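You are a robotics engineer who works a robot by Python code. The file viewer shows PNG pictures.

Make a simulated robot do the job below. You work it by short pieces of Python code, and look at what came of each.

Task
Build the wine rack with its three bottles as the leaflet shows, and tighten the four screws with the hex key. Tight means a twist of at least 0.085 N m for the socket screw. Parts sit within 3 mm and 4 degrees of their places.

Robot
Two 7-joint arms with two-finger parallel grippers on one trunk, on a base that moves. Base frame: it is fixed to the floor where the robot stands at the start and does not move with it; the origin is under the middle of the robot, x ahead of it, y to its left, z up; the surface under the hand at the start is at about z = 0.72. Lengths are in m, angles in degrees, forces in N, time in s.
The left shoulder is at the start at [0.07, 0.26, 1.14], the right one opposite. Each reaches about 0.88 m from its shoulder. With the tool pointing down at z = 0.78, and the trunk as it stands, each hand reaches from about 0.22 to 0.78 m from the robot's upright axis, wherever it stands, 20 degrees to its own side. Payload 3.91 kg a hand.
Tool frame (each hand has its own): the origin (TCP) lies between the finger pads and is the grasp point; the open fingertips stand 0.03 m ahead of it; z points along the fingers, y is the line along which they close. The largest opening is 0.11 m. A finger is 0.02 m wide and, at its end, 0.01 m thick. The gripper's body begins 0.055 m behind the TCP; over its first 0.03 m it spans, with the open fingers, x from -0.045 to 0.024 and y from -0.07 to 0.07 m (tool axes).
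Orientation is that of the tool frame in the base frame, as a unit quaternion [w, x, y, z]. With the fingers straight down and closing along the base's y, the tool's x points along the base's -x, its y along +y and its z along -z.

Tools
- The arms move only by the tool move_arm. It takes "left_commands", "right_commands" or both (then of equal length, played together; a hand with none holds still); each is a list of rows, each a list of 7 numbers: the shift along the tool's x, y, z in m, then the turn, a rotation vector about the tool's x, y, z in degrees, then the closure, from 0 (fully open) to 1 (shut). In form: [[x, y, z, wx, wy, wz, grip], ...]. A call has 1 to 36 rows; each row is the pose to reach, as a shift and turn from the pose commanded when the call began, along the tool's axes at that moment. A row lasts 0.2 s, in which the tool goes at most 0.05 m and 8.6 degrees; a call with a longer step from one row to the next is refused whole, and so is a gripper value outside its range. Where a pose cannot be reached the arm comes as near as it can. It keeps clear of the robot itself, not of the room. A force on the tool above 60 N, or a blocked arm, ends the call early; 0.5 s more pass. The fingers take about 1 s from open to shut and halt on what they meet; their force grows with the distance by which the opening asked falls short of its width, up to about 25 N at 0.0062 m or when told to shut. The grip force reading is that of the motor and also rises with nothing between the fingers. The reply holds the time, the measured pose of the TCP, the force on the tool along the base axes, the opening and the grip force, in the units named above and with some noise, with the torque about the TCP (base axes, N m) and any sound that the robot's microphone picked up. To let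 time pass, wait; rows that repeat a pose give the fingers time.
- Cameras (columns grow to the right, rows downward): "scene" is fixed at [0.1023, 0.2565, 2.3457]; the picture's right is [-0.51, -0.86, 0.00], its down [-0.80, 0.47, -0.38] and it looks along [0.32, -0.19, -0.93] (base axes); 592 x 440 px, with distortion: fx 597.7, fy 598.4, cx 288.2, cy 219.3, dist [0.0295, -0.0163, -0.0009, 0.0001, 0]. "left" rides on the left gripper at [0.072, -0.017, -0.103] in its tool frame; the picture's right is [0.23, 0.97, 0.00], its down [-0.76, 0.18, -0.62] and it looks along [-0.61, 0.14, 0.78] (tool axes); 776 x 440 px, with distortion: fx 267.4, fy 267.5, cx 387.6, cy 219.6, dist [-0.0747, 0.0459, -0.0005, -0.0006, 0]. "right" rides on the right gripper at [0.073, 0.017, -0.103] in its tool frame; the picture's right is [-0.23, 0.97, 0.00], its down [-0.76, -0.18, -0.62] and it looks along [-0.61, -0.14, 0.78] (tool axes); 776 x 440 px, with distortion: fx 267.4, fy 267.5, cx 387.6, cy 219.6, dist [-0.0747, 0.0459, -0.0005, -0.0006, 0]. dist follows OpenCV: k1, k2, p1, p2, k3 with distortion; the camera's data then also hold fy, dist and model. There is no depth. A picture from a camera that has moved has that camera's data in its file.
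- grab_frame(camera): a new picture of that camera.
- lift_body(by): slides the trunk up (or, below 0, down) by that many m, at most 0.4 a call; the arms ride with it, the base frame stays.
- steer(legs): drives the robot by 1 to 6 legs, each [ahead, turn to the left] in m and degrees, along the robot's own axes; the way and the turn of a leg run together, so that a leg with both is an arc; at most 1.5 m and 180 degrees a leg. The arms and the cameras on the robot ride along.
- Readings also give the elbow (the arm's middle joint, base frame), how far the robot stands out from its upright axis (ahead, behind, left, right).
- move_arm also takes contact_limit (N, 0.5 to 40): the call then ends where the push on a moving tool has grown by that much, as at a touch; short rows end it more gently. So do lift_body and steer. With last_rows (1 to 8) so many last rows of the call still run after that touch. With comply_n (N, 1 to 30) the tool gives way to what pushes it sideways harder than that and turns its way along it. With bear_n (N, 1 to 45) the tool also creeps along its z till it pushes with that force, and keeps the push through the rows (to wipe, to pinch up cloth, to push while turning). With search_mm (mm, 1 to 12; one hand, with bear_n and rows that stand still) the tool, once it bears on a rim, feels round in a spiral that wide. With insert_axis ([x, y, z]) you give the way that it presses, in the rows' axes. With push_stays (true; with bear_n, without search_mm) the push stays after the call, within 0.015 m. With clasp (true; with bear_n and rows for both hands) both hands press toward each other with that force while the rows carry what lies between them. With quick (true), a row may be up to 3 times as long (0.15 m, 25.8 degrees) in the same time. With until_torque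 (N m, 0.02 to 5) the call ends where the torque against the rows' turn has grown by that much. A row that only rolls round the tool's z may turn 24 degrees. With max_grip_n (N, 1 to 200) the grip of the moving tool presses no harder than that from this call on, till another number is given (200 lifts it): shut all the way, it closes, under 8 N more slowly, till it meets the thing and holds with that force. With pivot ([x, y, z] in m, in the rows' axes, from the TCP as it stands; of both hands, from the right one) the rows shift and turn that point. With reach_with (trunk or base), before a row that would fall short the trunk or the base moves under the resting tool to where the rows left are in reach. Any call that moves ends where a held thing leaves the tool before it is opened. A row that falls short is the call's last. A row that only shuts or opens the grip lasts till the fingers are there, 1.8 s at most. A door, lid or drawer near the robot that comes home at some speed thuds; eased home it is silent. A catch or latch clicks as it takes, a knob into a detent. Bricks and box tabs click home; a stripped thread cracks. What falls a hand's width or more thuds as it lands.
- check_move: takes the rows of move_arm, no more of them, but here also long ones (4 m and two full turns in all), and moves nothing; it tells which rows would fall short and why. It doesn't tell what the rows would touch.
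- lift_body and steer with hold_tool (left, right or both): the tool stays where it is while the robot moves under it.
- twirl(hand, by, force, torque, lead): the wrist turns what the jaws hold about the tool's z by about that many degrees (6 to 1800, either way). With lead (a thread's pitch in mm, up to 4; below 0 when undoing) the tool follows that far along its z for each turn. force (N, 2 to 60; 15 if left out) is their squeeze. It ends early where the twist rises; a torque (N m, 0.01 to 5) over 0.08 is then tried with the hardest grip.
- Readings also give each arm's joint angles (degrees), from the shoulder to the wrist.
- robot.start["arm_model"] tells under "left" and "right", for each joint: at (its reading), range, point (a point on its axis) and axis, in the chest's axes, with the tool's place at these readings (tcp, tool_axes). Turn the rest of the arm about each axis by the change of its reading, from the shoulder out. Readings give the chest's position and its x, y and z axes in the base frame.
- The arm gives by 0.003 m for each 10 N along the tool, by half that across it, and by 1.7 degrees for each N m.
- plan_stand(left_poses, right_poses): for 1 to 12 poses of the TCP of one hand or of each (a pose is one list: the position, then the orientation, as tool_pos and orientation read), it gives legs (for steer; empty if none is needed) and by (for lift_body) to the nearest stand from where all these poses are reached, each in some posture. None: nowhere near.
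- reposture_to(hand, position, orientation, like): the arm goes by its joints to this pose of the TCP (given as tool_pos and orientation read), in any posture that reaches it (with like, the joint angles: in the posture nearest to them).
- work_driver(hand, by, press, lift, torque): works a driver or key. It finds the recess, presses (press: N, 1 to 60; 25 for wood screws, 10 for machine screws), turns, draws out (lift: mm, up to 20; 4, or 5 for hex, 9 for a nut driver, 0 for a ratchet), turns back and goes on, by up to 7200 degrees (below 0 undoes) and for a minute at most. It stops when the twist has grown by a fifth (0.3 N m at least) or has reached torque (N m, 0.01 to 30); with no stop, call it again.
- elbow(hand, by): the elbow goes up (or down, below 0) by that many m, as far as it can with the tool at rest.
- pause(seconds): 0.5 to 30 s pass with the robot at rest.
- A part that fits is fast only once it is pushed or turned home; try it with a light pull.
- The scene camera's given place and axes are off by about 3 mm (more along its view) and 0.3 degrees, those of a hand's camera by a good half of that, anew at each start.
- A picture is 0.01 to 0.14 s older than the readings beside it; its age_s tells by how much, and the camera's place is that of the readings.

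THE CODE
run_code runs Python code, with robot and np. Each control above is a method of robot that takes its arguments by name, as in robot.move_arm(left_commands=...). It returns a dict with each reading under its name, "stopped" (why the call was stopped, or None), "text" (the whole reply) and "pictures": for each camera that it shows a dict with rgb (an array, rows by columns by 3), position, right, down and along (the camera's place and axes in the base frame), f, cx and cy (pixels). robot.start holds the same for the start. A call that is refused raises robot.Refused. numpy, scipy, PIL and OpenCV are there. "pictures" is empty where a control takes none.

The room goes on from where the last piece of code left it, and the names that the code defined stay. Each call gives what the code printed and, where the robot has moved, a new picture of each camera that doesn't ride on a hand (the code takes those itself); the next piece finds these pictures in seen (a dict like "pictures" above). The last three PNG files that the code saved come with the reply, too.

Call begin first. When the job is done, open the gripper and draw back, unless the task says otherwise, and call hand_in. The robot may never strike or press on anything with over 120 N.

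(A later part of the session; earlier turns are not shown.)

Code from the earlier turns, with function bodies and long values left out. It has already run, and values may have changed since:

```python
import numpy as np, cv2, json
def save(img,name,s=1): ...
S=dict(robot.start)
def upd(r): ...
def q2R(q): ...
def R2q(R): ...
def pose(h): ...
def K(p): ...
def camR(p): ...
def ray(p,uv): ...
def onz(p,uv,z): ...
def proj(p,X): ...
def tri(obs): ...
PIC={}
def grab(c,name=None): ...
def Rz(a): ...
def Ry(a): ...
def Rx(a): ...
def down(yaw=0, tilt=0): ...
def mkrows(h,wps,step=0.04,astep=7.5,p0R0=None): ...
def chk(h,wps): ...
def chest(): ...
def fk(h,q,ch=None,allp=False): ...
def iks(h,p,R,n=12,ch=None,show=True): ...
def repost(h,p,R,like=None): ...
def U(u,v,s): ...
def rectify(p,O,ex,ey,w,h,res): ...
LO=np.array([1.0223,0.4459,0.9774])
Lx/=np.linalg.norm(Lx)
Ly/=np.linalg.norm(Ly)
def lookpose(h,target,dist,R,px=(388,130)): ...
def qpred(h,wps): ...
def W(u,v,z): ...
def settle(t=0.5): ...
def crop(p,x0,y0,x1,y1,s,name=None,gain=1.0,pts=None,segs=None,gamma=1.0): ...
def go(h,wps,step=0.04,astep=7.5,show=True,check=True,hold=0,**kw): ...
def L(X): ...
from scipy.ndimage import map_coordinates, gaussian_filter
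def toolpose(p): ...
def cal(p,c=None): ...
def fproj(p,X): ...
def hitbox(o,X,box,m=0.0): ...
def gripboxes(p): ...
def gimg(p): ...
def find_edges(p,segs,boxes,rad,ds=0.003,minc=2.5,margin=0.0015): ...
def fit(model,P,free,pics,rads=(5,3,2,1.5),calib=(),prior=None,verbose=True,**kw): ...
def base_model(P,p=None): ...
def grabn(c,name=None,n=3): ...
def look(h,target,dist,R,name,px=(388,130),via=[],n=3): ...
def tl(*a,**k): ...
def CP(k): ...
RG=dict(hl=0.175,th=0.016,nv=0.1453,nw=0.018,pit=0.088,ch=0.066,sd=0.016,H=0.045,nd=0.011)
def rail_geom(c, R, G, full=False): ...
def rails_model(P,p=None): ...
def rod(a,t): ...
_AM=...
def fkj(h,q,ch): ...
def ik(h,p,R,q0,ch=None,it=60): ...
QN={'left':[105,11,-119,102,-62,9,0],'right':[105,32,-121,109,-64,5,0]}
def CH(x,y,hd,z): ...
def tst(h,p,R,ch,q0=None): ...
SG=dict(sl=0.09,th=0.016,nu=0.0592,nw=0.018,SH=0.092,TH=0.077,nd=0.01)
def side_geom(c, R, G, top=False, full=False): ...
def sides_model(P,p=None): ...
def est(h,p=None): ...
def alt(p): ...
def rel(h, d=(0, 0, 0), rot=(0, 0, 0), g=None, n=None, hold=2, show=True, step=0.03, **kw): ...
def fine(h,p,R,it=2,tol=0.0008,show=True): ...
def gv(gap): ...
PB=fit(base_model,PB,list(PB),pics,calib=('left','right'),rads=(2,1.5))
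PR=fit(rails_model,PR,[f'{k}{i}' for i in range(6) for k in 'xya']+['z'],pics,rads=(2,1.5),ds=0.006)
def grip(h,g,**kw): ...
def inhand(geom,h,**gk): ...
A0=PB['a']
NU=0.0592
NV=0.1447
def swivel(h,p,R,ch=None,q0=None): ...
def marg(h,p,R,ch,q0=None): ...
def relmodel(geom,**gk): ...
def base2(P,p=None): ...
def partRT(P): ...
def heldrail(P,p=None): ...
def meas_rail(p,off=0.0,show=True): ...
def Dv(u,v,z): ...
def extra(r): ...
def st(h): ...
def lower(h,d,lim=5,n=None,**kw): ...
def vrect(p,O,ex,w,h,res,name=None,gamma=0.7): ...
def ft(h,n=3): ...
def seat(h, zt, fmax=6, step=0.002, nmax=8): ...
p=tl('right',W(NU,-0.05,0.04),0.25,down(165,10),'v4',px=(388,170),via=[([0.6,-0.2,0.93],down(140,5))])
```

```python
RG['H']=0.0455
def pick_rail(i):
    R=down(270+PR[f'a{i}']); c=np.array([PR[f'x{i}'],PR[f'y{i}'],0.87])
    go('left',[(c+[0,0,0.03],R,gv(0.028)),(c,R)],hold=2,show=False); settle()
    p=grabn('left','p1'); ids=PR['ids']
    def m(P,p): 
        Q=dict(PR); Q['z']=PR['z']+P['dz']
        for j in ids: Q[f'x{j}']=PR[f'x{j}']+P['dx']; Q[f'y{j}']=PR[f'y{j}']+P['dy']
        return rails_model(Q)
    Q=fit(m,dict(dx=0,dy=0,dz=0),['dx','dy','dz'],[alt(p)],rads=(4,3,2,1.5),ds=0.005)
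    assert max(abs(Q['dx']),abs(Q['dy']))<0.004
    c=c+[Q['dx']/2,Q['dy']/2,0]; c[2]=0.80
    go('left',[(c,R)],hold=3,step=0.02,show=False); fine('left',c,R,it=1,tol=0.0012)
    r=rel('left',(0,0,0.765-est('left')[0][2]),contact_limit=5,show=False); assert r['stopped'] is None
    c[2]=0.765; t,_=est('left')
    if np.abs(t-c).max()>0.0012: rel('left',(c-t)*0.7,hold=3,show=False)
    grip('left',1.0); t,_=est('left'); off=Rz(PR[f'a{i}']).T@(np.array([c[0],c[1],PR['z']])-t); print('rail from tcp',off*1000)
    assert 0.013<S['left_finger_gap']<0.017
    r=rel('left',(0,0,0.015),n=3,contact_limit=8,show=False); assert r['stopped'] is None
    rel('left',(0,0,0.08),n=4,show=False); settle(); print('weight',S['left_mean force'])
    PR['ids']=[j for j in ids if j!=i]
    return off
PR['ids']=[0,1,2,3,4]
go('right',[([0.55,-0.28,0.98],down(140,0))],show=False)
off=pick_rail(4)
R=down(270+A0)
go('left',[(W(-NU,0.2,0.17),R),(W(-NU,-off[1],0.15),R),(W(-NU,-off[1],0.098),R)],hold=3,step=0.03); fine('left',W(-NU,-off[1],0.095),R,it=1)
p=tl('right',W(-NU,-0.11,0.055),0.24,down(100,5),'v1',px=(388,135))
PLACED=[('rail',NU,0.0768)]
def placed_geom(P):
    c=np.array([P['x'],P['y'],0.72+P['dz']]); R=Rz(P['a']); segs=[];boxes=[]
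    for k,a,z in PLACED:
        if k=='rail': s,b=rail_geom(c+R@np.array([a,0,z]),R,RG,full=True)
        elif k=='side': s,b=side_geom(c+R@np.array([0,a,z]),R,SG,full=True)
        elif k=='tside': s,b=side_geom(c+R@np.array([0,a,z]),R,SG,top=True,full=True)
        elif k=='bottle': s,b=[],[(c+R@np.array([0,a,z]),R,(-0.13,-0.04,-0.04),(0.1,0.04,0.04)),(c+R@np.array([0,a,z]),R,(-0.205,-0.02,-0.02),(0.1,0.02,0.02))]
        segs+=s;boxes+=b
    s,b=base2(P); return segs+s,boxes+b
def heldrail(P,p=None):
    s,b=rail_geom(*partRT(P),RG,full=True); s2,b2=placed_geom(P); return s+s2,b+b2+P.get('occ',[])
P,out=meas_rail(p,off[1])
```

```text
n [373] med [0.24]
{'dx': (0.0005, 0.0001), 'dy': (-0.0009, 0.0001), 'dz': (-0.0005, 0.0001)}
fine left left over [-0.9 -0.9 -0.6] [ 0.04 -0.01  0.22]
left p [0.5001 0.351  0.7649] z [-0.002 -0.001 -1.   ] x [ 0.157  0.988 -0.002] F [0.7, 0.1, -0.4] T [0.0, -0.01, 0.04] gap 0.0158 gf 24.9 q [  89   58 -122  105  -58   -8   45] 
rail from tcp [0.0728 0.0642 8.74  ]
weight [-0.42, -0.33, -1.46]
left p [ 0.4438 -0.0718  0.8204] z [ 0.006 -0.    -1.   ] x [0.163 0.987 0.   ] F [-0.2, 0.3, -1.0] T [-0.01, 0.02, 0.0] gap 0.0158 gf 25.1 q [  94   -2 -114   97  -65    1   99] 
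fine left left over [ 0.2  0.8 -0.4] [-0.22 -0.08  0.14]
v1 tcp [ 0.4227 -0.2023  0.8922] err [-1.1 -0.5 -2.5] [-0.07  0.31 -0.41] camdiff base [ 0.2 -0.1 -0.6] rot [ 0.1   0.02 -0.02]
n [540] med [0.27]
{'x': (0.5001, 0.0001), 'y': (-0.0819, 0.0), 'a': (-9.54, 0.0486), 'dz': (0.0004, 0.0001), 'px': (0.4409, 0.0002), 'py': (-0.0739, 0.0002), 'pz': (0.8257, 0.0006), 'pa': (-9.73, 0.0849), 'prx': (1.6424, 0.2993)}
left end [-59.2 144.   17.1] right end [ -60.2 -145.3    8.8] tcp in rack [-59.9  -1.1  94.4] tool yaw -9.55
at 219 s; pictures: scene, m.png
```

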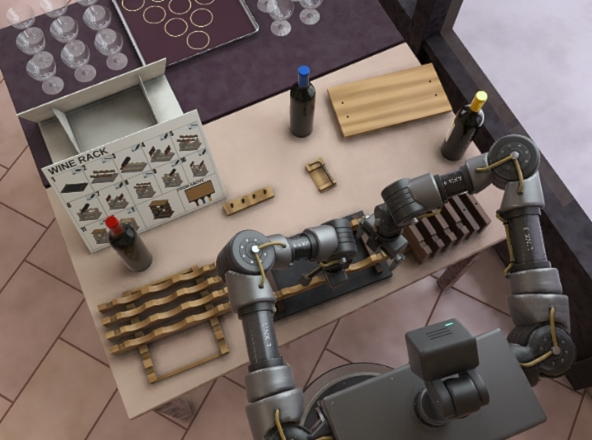

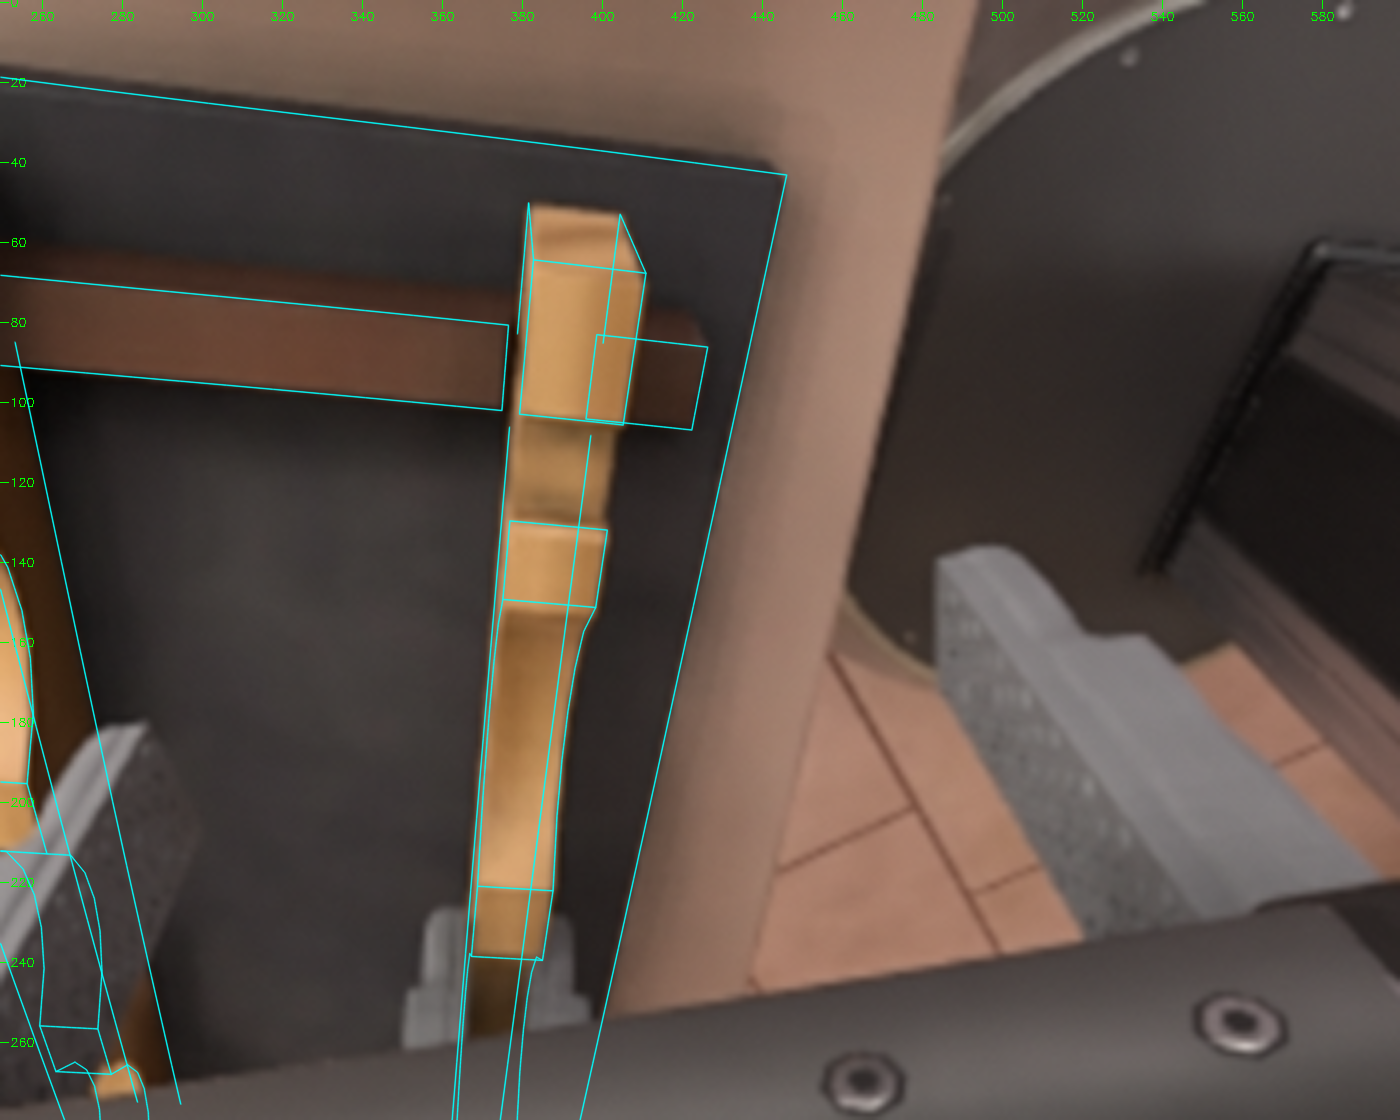

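```python
def meas_rail(p,off=0.0,show=True):
    t,Rr=est('left'); occ=gripboxes(grabn('left',n=1)); yaw=np.degrees(np.arctan2(Rr[1,0],Rr[0,0]))-90
    P=dict(x=PB['x'],y=PB['y'],a=PB['a'],dz=0,px=t[0],py=t[1]+off,pz=t[2]+0.0087,pa=yaw,prx=0,pry=0,occ=occ)
    P=fit(heldrail,P,['x','y','a','dz','px','py','pz','pa'],[alt(p)],rads=(4,3,2,1.5),prior=dict(dz=0.0005,pz=0.0005,pa=0.1),verbose=False)
    c,R=partRT(P); out=[]
    for s in(1,-1):
        X=Rz(P['a']).T@(c+R@np.array([0,s*NV,-RG['H']])-np.array([P['x'],P['y'],0.72+P['dz']])); out.append(X)
    print('left end',np.round(out[0]*1000,1),'right end',np.round(out[1]*1000,1),'tcp in rack',np.round(L(t)*1000,1),'tool yaw',round(yaw,2),'rack',round(P['x'],4),round(P['y'],4),round(P['a'],2))
    if show: crop(cal(alt(p)),200,0,600,280,3,'m.png',segs=heldrail(P)[0])
    return P,out
rel('left',Dv(0.0007,0.0006,-0.007),hold=3,show=False); p=grabn('right','v2'); P,out=meas_rail(p,0,show=False)
m=(out[0]+out[1])/2; e=np.array([-NU-m[0],-m[1],0]); print(e*1000)
if np.abs(e).max()>0.0006: rel('left',Dv(*e)*0.8+[0,0,-0.001],hold=3,show=False); p=grabn('right','v2'); P,out=meas_rail(p,0,show=False)
F,T=seat('left',0,nmax=13)
p=grabn('right','v3'); P,out=meas_rail(p,0)
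```

```text
left end [-58.2 143.6  50.5] right end [ -58.9 -145.8   50.5] tcp in rack [-59.1  -1.2  87. ] tool yaw -9.53 rack 0.4995 -0.0821 -9.41
[-0.6016  1.0508  0.    ]
left end [-58.5 144.6  49.2] right end [ -59.  -144.8   49.2] tcp in rack [-59.   -0.6  86. ] tool yaw -9.5 rack 0.4997 -0.0822 -9.47
tcp [-59.7   1.3  82.6] F [-0.1 -0.3 -1.5] T [-0.    0.01  0.02]
tcp [-59.8   0.1  81.1] F [-0.  -0.3 -1.4] T [ 0.01 -0.01  0.01]
tcp [-59.6  -0.2  79.5] F [ 0.2 -0.2 -1.8] T [ 0.02  0.01 -0.01]
tcp [-58.8  -0.4  77.9] F [-0.  -0.7 -1.5] T [-0.02  0.02  0.04]
tcp [-60.2   0.5  75.3] F [ 0.2 -1.  -1.2] T [-0.12  0.    0.03]
tcp [-60.5  -0.   73.1] F [ 0.5 -2.4 -0.4] T [-0.08 -0.01  0.05]
tcp [-60.3   0.6  70.6] F [ 1.5 -1.3 -1. ] T [-0.09 -0.08  0.1 ]
tcp [-59.7  -0.5  68.9] F [ 0.1 -0.7  0.5] T [-0.01 -0.02  0.02]
tcp [-59.7  -0.5  68.9] F [0.2 2.4 5.7] T [-0.04 -0.01  0.02]
tcp [-59.7  -0.5  68.9] F [-0.8  1.2 10.8] T [0.03 0.01 0.07]
left end [-60.3 142.8  34.1] right end [ -59.6 -146.6   34.1] tcp in rack [-59.7  -0.5  68.9] tool yaw -9.33 rack 0.5002 -0.082 -9.41
at 233 s; pictures: scene, m.png
```

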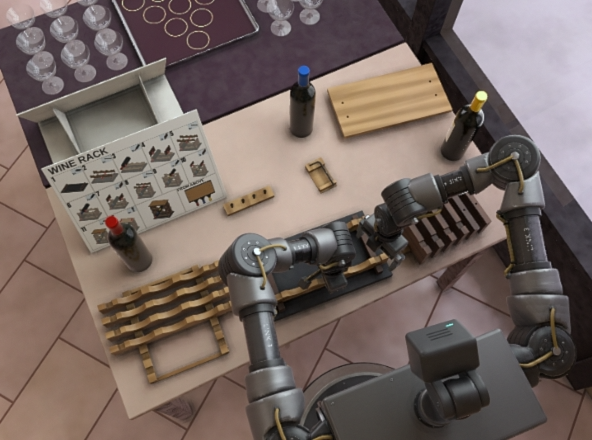

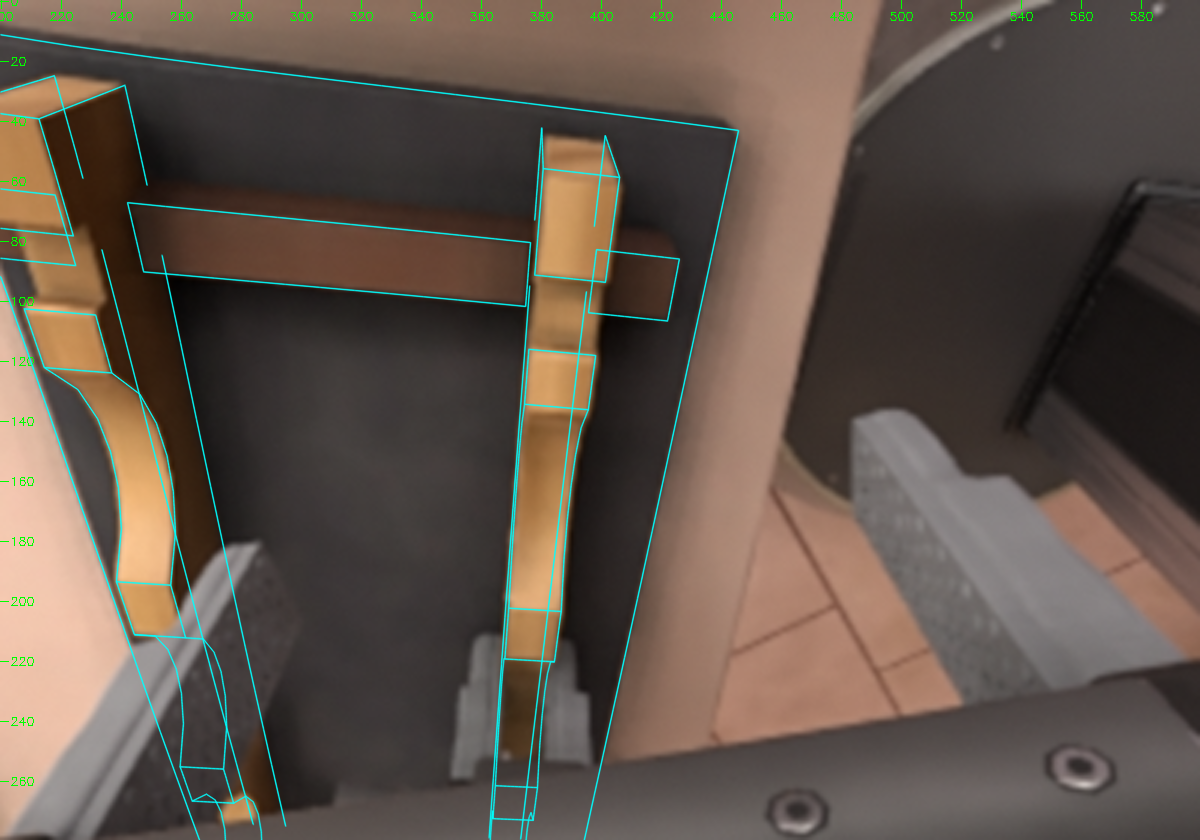

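```python
def release(h,gap,up=0.1):
    F=np.array(S[h+'_mean force']); 
    if F[2]>3: rel(h,(0,0,min(0.003,(F[2]-1)*0.0003)),hold=2,show=False)
    grip(h,gv(gap)); r=rel(h,(0,0,0.03),n=4,hold=0,contact_limit=6,show=False); assert r['stopped'] is None
    rel(h,(0,0,up-0.03),show=False)
release('left',0.034,0.14)
PLACED.append(('rail',-NU,0.0768))
go('right',[([0.42,-0.3,0.98],down(120,0)),([0.42,-0.45,1.03],down(170,0))],show=False)
RB=np.array([0.781,0.350,0.72])
go('left',[([0.5,0.15,0.95],down(200,-30),0.0),([0.58,0.24,0.93],down(200,-60),0.0)],hold=2); settle()
p=grabn('left','rb1'); crop(p,0,0,776,300,2,'m.png');
```

```text
left p [ 0.44   -0.0719  0.7888] z [-0.001  0.004 -1.   ] x [0.163 0.987 0.004] F [0.3, 0.3, -0.9] T [0.03, 0.01, -0.02] gap 0.0338 gf 0.1 q [  90   -3 -116   94  -64   -1   97] 
Traceback (most recent call last):
  File "code54", line 11, in <module>
    go('left',[([0.5,0.15,0.95],down(200,-30),0.0),([0.58,0.24,0.93],down(200,-60),0.0)],hold=2); settle()
    ~~^^^^^^^^^^^^^^^^^^^^^^^^^^^^^^^^^^^^^^^^^^^^^^^^^^^^^^^^^^^^^^^^^^^^^^^^^^^^^^^^^^^^^^^^^^
  File "code19", line 8, in go
    if 'every row is in reach' not in c['text']: raise RuntimeError(c['text'])
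                                                 ^^^^^^^^^^^^^^^^^^^^^^^^^^^^^
RuntimeError: left hand would fall short: row 13, 14, 15 (row 13: joint 3, 5 at its end (1 is at the shoulder); short by 0.03 m and 8.0 degrees; another posture of the arm reaches the last pose; with reach_with the robot looks for a place from which the rows are in reach)
at 241 s; pictures: scene
```

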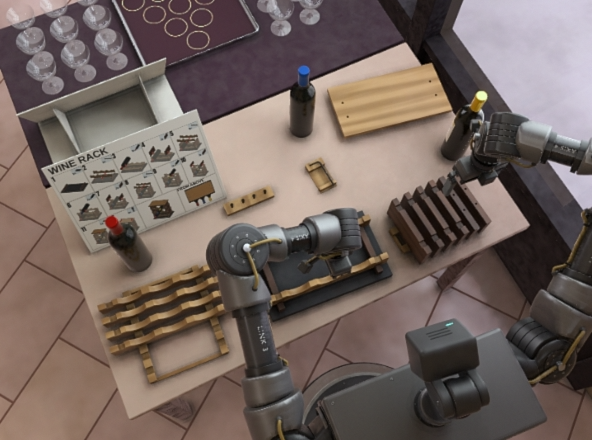

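```python
def iks(h,p,R,n=14,ch=None,show=True):
    rg=_AM[h]['rg']; rs=np.random.RandomState(0); out=[]; ch=ch or chest()
    for i in range(n):
        q0=rs.uniform(rg[:,0],rg[:,1]); q0[0]=rs.uniform(20,140); q0[1]=rs.uniform(0,70); q0[2]=rs.uniform(-140,0)
        q,e,m=ik(h,np.array(p),R,q0,ch)
        if e<0.002 and not any(np.abs(q-o[0]).max()<25 for o in out): out.append((q,m,fkj(h,q,ch)[3][3]))
    out.sort(key=lambda o:-o[1])
    if show:
        for q,m,el in out[:4]: print('  ',np.round(q),'margin',round(m),'elbow',np.round(el,2))
    return out
for az in(-10,5):
    R=down(180+az,-70); print('az',az,R[:,2]); iks('left',RB+[0,0,0.113],R); print(' pre'); iks('left',RB+[0,0,0.113]-0.12*R[:,2],R)
for b in(20,10):
    R=down(A0,b); print('place',b,R[:,2],R[:,0]); iks('left',W(-0.014,0.088,0.095),R)
```

```text
az -10 [ 0.9254 -0.1632 -0.342 ]
   [ 58.  55. -90.  76.  13. -20. -95.] margin 57 elbow [0.36 0.5  1.04]
   [  30.   46.  -33.   76.   -7.  -19. -124.] margin 48 elbow [0.31 0.47 0.94]
   [ 49.  -9.  80.  74. -36. -57. 131.] margin 14 elbow [0.39 0.17 0.93]
 pre
   [  54.   72.  -91.  104.   20.  -30. -100.] margin 40 elbow [0.28 0.57 1.08]
   [   4.   46.   -2.  104.  -19.  -30. -127.] margin 40 elbow [0.21 0.5  0.91]
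   [  26.   69.  -52.  104.    9.  -29. -108.] margin 40 elbow [0.25 0.57 1.03]
   [ 72. -12.  99. 101.  56. -90.  25.] margin 11 elbow [0.45 0.14 1.05]
az 5 [ 0.9361  0.0819 -0.342 ]
   [ 59.  52. -91.  79.  15. -40. -91.] margin 56 elbow [0.37 0.49 1.04]
   [  36.   46.  -49.   80.   10.  -37. -117.] margin 55 elbow [0.33 0.47 0.95]
   [ 43. -14.  64.  79. -16. -42. 135.] margin 9 elbow [0.36 0.14 0.9 ]
 pre
   [  54.   64.  -92.  109.   30.  -55. -105.] margin 35 elbow [0.32 0.54 1.06]
   [  34.   62.  -64.  109.   25.  -53. -115.] margin 35 elbow [0.29 0.54 1.01]
   [  15.   51.  -32.  109.   16.  -51. -129.] margin 35 elbow [0.24 0.51 0.93]
   [ 32. -21.  62. 109. -33. -56. 156.] margin 2 elbow [0.29 0.11 0.87]
place 20 [ 0.3374 -0.056  -0.9397] [-0.927   0.1537 -0.342 ]
   [  98.    6. -125.  111.  -60.  -24. -168.] margin 4 elbow [0.49 0.2  1.2 ]
   [  19.   -1.  -30.  113.   -4. -113.   33.] margin 2 elbow [0.25 0.2  0.82]
   [  28.    9.  -51.  113.   31. -114.   21.] margin 1 elbow [0.31 0.25 0.85]
place 10 [ 0.1713 -0.0284 -0.9848] [-0.9715  0.1611 -0.1736]
at 241 s; pictures: none, as the robot has not moved
```

```python
def best(h,p,R,ch):
    o=[]
    for q7 in(-160,160):
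        q0=list(QN[h]); q0[6]=q7; q,e,m=ik(h,np.array(p),R,q0,ch,it=50); o.append((round(m) if e<0.002 and q[6]*q7>0 else -1))
    return o
for h,v,z in(('left',0.088,0.095),('right',0,0.2),('right',-0.088,0.31)):
  print(h,v,z)
  for b in(20,0):
    for (x,y,hd) in((0,0,-9.4),(0,0,0),(0,0,-25),(0,0,15),(0,-0.1,-9.4),(0,0.1,-9.4),(-0.08,0,-9.4),(0.06,0,-9.4)):
        print('  ',b,(x,y,hd),[best(h,W(-0.014,v,z),down(A0,b),CH(x,y,hd,zz)) for zz in(1.05+z/2,1.2+z/2)])
```

```text
left 0.088 0.095
   20 (0, 0, -9.4) [[8, -1], [0, -1]]
   20 (0, 0, 0) [[2, -1], [-1, 8]]
   20 (0, 0, -25) [[11, -1], [8, -1]]
   20 (0, 0, 15) [[-1, 7], [-1, 11]]
   20 (0, -0.1, -9.4) [[1, -1], [-1, 5]]
   20 (0, 0.1, -9.4) [[10, -1], [2, 3]]
   20 (-0.08, 0, -9.4) [[-1, -1], [-1, 11]]
   20 (0.06, 0, -9.4) [[17, -1], [10, -1]]
   0 (0, 0, -9.4) [[-1, -1], [-1, 7]]
   0 (0, 0, 0) [[-1, 2], [-1, 10]]
   0 (0, 0, -25) [[5, -1], [-1, -1]]
   0 (0, 0, 15) [[-1, 2], [-1, -1]]
   0 (0, -0.1, -9.4) [[-1, -1], [-1, 11]]
   0 (0, 0.1, -9.4) [[2, -1], [-1, 7]]
   0 (-0.08, 0, -9.4) [[-1, 10], [-1, 11]]
   0 (0.06, 0, -9.4) [[7, -1], [-1, -1]]
right 0 0.2
   20 (0, 0, -9.4) [[14, -1], [7, -1]]
   20 (0, 0, 0) [[19, -1], [15, -1]]
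   20 (0, 0, -25) [[1, -1], [-1, 5]]
   20 (0, 0, 15) [[10, -1], [13, -1]]
   20 (0, -0.1, -9.4) [[3, -1], [2, -1]]
   20 (0, 0.1, -9.4) [[6, -1], [0, -1]]
   20 (-0.08, 0, -9.4) [[2, -1], [0, 6]]
   20 (0.06, 0, -9.4) [[16, -1], [15, -1]]
   0 (0, 0, -9.4) [[5, -1], [0, 0]]
   0 (0, 0, 0) [[8, -1], [3, -1]]
   0 (0, 0, -25) [[-1, 1], [-1, -1]]
   0 (0, 0, 15) [[17, -1], [9, -1]]
   0 (0, -0.1, -9.4) [[3, -1], [0, 2]]
   0 (0, 0.1, -9.4) [[-1, -1], [-1, 5]]
   0 (-0.08, 0, -9.4) [[0, 7], [-1, 7]]
   0 (0.06, 0, -9.4) [[12, -1], [5, -1]]
right -0.088 0.31
   20 (0, 0, -9.4) [[10, -1], [6, -1]]
   20 (0, 0, 0) [[14, -1], [15, -1]]
   20 (0, 0, -25) [[0, -1], [-1, 0]]
   20 (0, 0, 15) [[-1, -1], [7, -1]]
   20 (0, -0.1, -9.4) [[17, -1], [14, -1]]
   20 (0, 0.1, -9.4) [[-1, -1], [-1, -1]]
   20 (-0.08, 0, -9.4) [[-1, -1], [-1, 1]]
   20 (0.06, 0, -9.4) [[11, -1], [16, -1]]
   0 (0, 0, -9.4) [[-1, -1], [-1, -1]]
   0 (0, 0, 0) [[3, -1], [0, -1]]
   0 (0, 0, -25) [[-1, 6], [-1, 9]]
   0 (0, 0, 15) [[12, -1], [7, -1]]
   0 (0, -0.1, -9.4) [[8, -1], [4, -1]]
   0 (0, 0.1, -9.4) [[-1, 1], [-1, 6]]
   0 (-0.08, 0, -9.4) [[-1, 8], [-1, 9]]
   0 (0.06, 0, -9.4) [[7, -1], [3, -1]]
at 241 s; pictures: none, as the robot has not moved
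```

```python
rel('left',(0,0,0.08),show=False); rel('right',(-0.04,0,0.06),show=False)
r=upd(robot.steer(legs=[[0.06,0]])); print(r['stopped'],S['robot x, y, heading'],S['chest position']); extra(r)
r=upd(robot.lift_body(by=-0.07)); settle(); print(S['chest position']); st('left')
go('left',[([0.55,0.15,1.0],down(215,-15),0.0),([0.58,0.3,1.0],down(180,-25),0.0)],hold=1)
R=down(180-5,-70); pg=RB+[0,0,0.113]
print(qpred('left',[(pg-0.13*R[:,2]+[0,0,0.05],R)]))
chk('left',[(pg-0.13*R[:,2]+[0,0,0.05],R),(pg-0.13*R[:,2],R),(pg,R)]);
```

```text
None [0.0613, -0.0117, -9.5] [0.0596, -0.0102, 1.1712]
[0.0603, -0.0093, 1.1005]
left p [ 0.5002 -0.0817  0.9392] z [-0.001  0.002 -1.   ] x [0.161 0.987 0.001] F [-0.6, -0.2, 0.8] T [0.02, 0.0, -0.01] gap 0.0338 gf 0.0 q [ 116    0 -104  104  -70   22  104] 
left p [0.5814 0.3004 0.9986] z [ 0.424  0.    -0.906] x [0.906 0.002 0.424] F [-0.3, -0.5, 0.0] T [-0.01, 0.0, 0.0] gap 0.11 gf 0.1 q [ 141   58 -126  132  -75    0  -12] 
[0.659 0.361 0.927] [ 70.  86. -92. 129.   3. -47. -91.] 0.0 15
None
every row is in reach
at 251 s; pictures: scene
```

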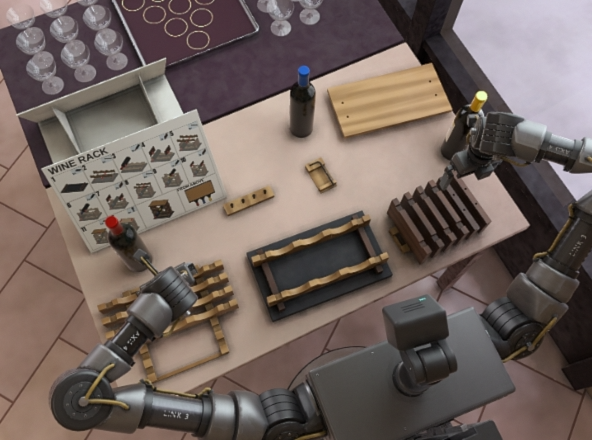

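```python
go('left',[(pg-0.15*R[:,2]+[0,0,0.05],R)],hold=2); settle(); print(S['left_elbow'])
p1=grabn('left','rb1')
go('left',[(pg-0.12*R[:,2],R)],hold=2); settle(); print(S['left_elbow'])
p2=grabn('left','rb2')
BG=dict(r=0.037,rc=0.0148,Lb=0.298)
def bottle_geom(o,ax,p,G,bottom=True):
    cam=np.array(p['position']); segs=[]
    d=cam-o; d=d-ax*(d@ax); D=np.linalg.norm(d); e1=d/D; e2=np.cross(ax,e1)
    for r,h0,h1 in((G['r'],0.008,0.18),(G['rc'],G['Lb']-0.05,G['Lb']-0.002)):
        ca=r/D; sa=np.sqrt(1-ca*ca)
        for s in(1,-1): w=r*(ca*e1+s*sa*e2); segs.append((o+w+ax*h0,o+w+ax*h1))
    def arc(r,h,a0,a1,n):
        A=np.radians(np.linspace(a0,a1,n+1)); X=[o+ax*h+r*(np.cos(a)*e1+np.sin(a)*e2) for a in A]; return list(zip(X[:-1],X[1:]))
    hc=(cam-o)@ax
    if bottom: segs+=arc(G['r'],0,-70,70,10) if hc>0 else arc(G['r'],0,110,250,10)
    segs+=arc(G['rc'],G['Lb'],-70,70,5) if hc<G['Lb'] else arc(G['rc'],G['Lb'],110,250,5)
    return segs,[]
def upright(P,p): return bottle_geom(np.array([P['x'],P['y'],P['z']]),np.array([0,0,1.]),p,P)
Q=dict(BG,x=RB[0],y=RB[1],z=0.7205)
Q=fit(upright,Q,['x','y','r','z'],[alt(p1),alt(p2)],rads=(8,5,3,2),prior=dict(z=0.001))
save(np.vstack([crop(cal(alt(x)),0,0,776,300,2,segs=upright(Q,x)[0]) for x in(p1,p2)]),'m.png')
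```

```text
left p [0.6398 0.3629 0.9341] z [ 0.934 -0.083 -0.347] x [ 0.345 -0.032  0.938] F [0.5, -0.3, -0.5] T [-0.01, -0.02, -0.01] gap 0.11 gf 0.1 q [ 109   89 -132  133    4  -47  -90] 
[0.2691, 0.6065, 1.0933]
left p [0.6688 0.3596 0.8743] z [ 0.935 -0.082 -0.344] x [ 0.343 -0.03   0.939] F [0.5, -0.3, -0.5] T [0.01, 0.01, 0.01] gap 0.11 gf 0.0 q [  92   80 -131  124   24  -45  -98] 
[0.3198, 0.5821, 1.087]
n [134, 131] med [0.32, 0.47]
{'x': (0.7745, 0.0011), 'y': (0.3485, 0.0002), 'r': (0.0359, 0.0002), 'z': (0.7206, 0.0016)}
at 255 s; pictures: scene, m.png
```

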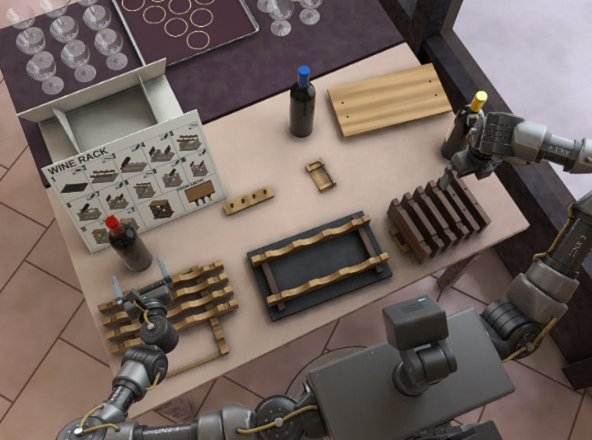

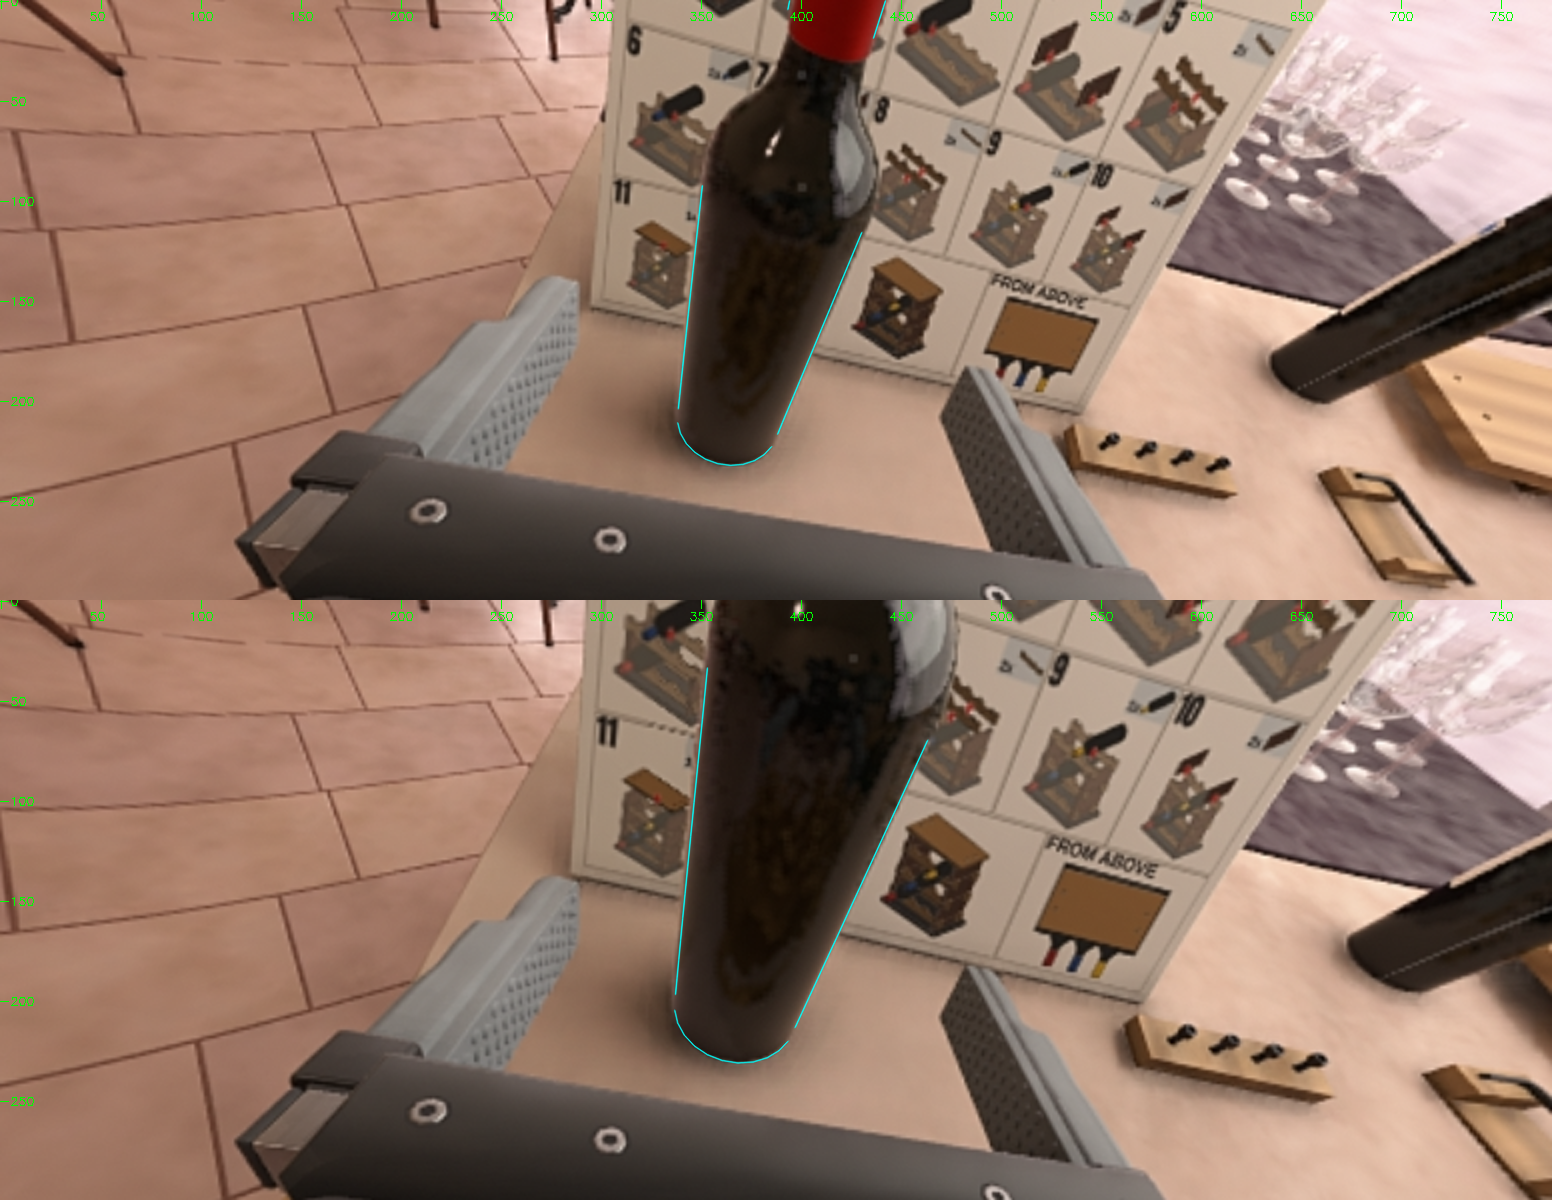

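```python
pp=[alt(p1),alt(p2),alt(PIC['ra3']),PIC['l1'],PIC['l3']]
Q=dict(BG,x=0.778,y=0.3485,z=0.7205)
Q=fit(upright,Q,['x','y','r','z','Lb','rc'],pp,rads=(8,5,3,2),prior=dict(z=0.001))
save(np.vstack([crop(cal(x),0,0,776,300,2,segs=upright(Q,x)[0]) for x in pp[2:4]]),'m.png')
```

```text
n [133, 131, 60, 36, 21] med [0.3, 0.47, 0.53, 0.32, 0.23]
{'x': (0.7747, 0.0001), 'y': (0.3486, 0.0001), 'r': (0.0359, 0.0), 'z': (0.7197, 0.0004), 'Lb': (0.2965, 0.0005), 'rc': (0.0149, 0.0002)}
at 255 s; pictures: m.png
```

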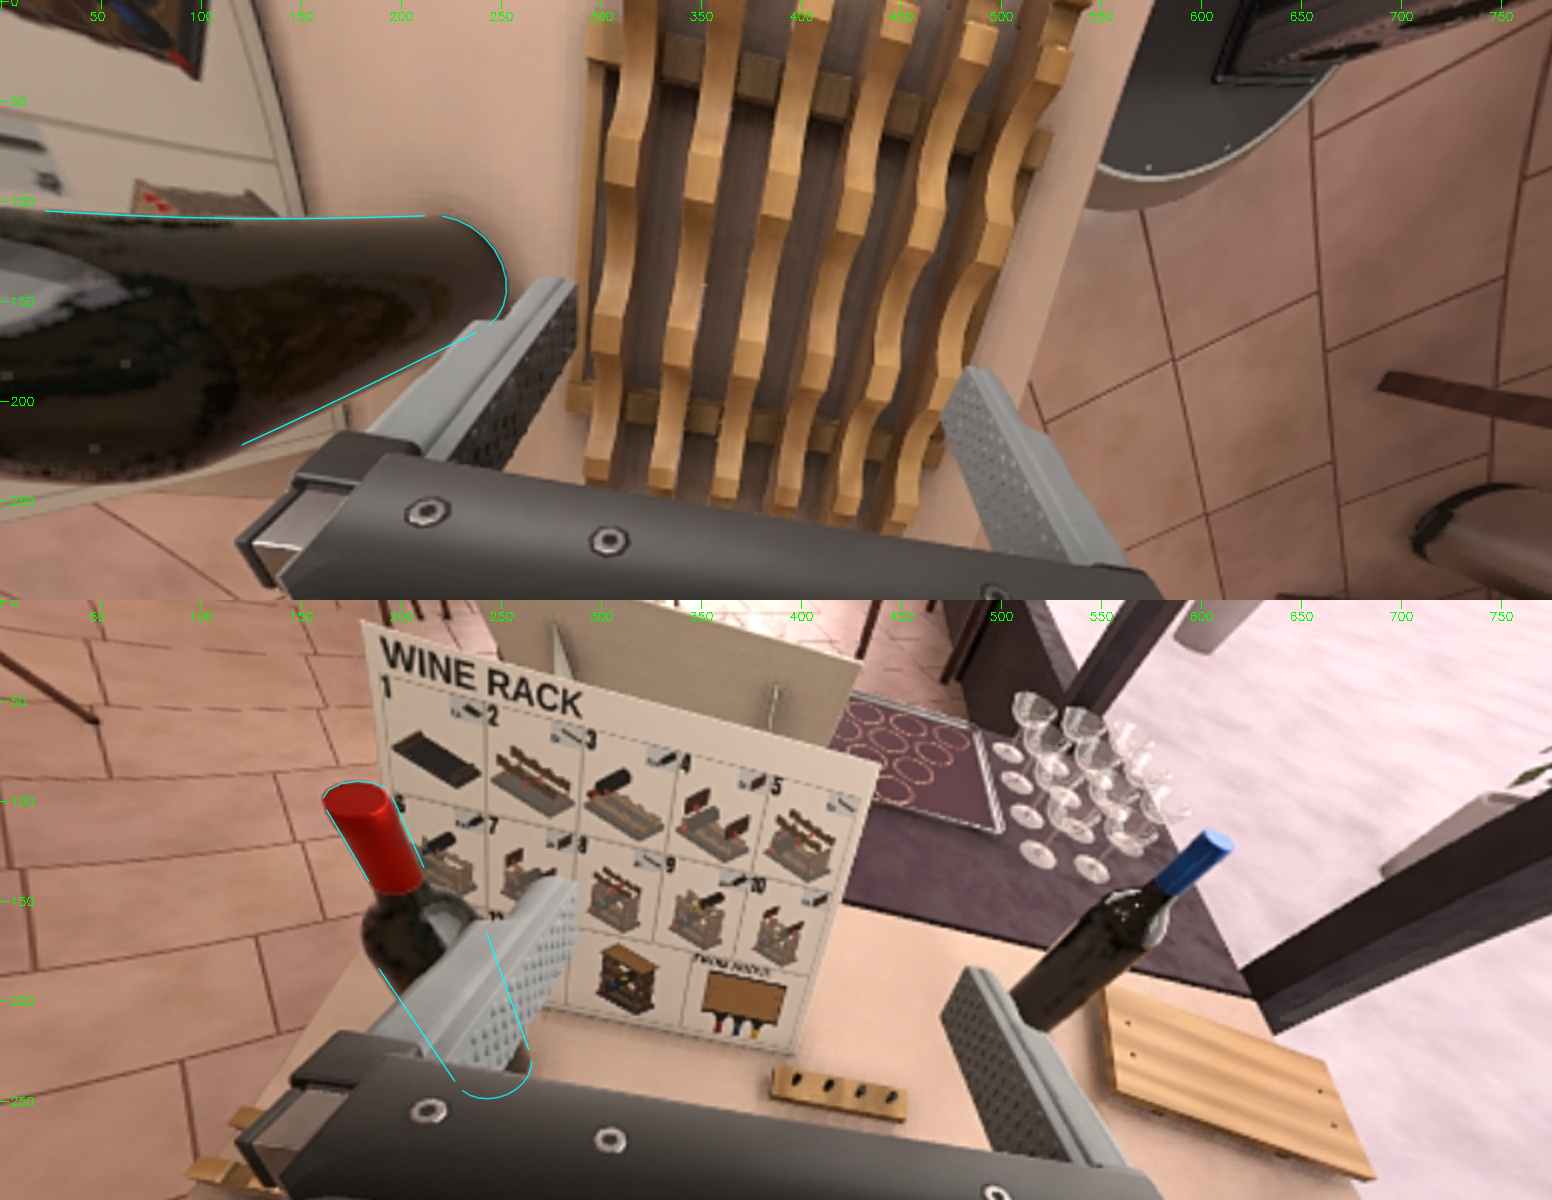

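```python
import matplotlib; matplotlib.use('Agg'); import matplotlib.pyplot as plt
```

```text
Traceback (most recent call last):
  File "code60", line 2, in <module>
    import matplotlib; matplotlib.use('Agg'); import matplotlib.pyplot as plt
    ^^^^^^^^^^^^^^^^^
ModuleNotFoundError: No module named 'matplotlib'
at 255 s; pictures: none, as the robot has not moved
```

```python
im=rectify(PIC['l5'],LO+Ly*0.19+Lx*0.26,Lx,Ly,0.18,0.13,0.00012).astype(float)
def edge(pr,a,b):
    g=np.abs(np.gradient(gaussian_filter(pr,1.5)))[a:b]; w=np.maximum(g-0.5*g.max(),0); return a+(w*np.arange(len(w))).sum()/w.sum()
for xc in(470,603,781,959,1090):
    pr=im[:,xc-18:xc+18].mean(1); lum=pr.mean(1)
    o=dict(base_back=edge(lum,300,327),top_back=edge(pr[:,0]-pr[:,2],335,365),top_front=edge(pr[:,0]-pr[:,2],695,725))
    if xc in(470,1090): o['base_front']=edge(lum,725,760)
    else:
        pw=im[:,xc-45:xc+45].mean((1,2)); o['white line']=322+np.argmax(pw[322:342]); o['tip']=edge(lum,915,948); o['cap start']=edge(pr.max(1),805,840)
    print(xc,{k:round(float(v),1) for k,v in o.items()})
lum=im[400:660].mean((0,2)); print(edge(lum,400,425),edge(lum,1138,1165))
save(im[290:380,400:1170].astype(np.uint8),'m.png',2)
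```

```text
470 {'base_back': 315.1, 'top_back': 347.3, 'top_front': 708.3, 'base_front': 740.1}
603 {'base_back': 315.3, 'top_back': 348.4, 'top_front': 708.9, 'white line': 330.0, 'tip': 930.9, 'cap start': 818.9}
781 {'base_back': 316.0, 'top_back': 349.1, 'top_front': 710.1, 'white line': 331.0, 'tip': 931.9, 'cap start': 819.9}
959 {'base_back': 316.5, 'top_back': 349.8, 'top_front': 710.7, 'white line': 329.0, 'tip': 935.5, 'cap start': 822.1}
1090 {'base_back': 317.4, 'top_back': 349.9, 'top_front': 711.5, 'base_front': 743.7}
413.821081149884 1147.103203042918
at 255 s; pictures: m.png
```

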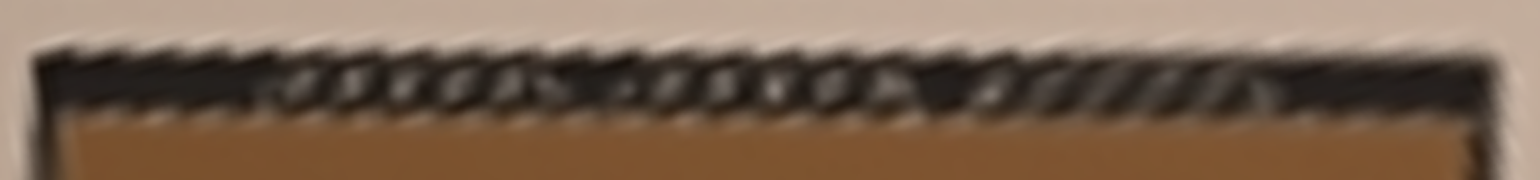

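```python
BG.update(r=0.036,Lb=0.297,rc=0.0149)
RB=np.array([Q['x'],Q['y'],0.720]); R=down(175,-70); pg=RB+[0,0,0.113]-0.004*R[:,2]
go('left',[(pg-0.05*R[:,2],R)],hold=2,step=0.02,show=False); fine('left',pg-0.05*R[:,2],R,it=1)
r=go('left',[(pg,R)],hold=2,step=0.01,contact_limit=4); assert r['stopped'] is None
fine('left',pg,R,it=1)
settle(); print(S['left_mean force'],S['left_ft_torque'])
grip('left',gv(0.080)); grip('left',1.0); settle(); print(S['left_mean force'],S['left_ft_torque'])
tg,Rg=est('left'); print(tg,Rg)
p=grabn('left','rb3'); 
rel('left',(0,0,0.02),n=4); settle(); print(S['left_mean force'],S['left_ft_torque'])
p2=grabn('left','rb4')
save(np.vstack([crop(cal(alt(x)),0,0,776,300,2,segs=upright(Q,x)[0]) for x in(p,p2)]),'m.png')
```

```text
fine left left over [-0.1  0.8  0.9] [-0.11 -0.23  0.01]
left p [0.7701 0.3479 0.8346] z [ 0.937 -0.083 -0.34 ] x [ 0.339 -0.027  0.94 ] F [0.0, -0.4, -0.5] T [-0.02, 0.0, 0.05] gap 0.11 gf 0.0 q [  80   66 -117  101   19  -38  -88] 
fine left left over [-1.5  0.4 -0.4] [0.12 0.14 0.05]
[0.03, -0.19, -0.08] [0.03, 0.0, -0.01]
left p [0.7726 0.3484 0.8352] z [ 0.939 -0.08  -0.335] x [ 0.333 -0.034  0.942] F [0.0, -0.1, 0.9] T [0.01, -0.03, -0.01] gap 0.0799 gf 0.2 q [  80   66 -117  101   19  -38  -89] 
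left p [0.7729 0.349  0.8351] z [ 0.939 -0.077 -0.335] x [ 0.333 -0.033  0.942] F [1.1, 2.4, 1.0] T [-0.04, 0.0, 0.0] gap 0.0736 gf 25.1 q [  80   66 -117  101   19  -38  -89] 
[1.15, 2.55, 1.53] [-0.04, 0.08, -0.05]
[0.7729 0.3487 0.8344] [[ 0.3338 -0.0845  0.9389]
 [-0.0334 -0.9964 -0.0778]
 [ 0.9421 -0.0054 -0.3354]]
left p [0.7706 0.3484 0.8565] z [ 0.936 -0.08  -0.342] x [ 0.34  -0.034  0.94 ] F [-0.2, -0.1, -12.0] T [-0.02, 0.03, -0.01] gap 0.0736 gf 24.4 q [  86   68 -120  104   14  -39  -86] 
[-0.33, -0.23, -12.26] [0.0, 0.02, -0.02]
at 266 s; pictures: scene, m.png
```

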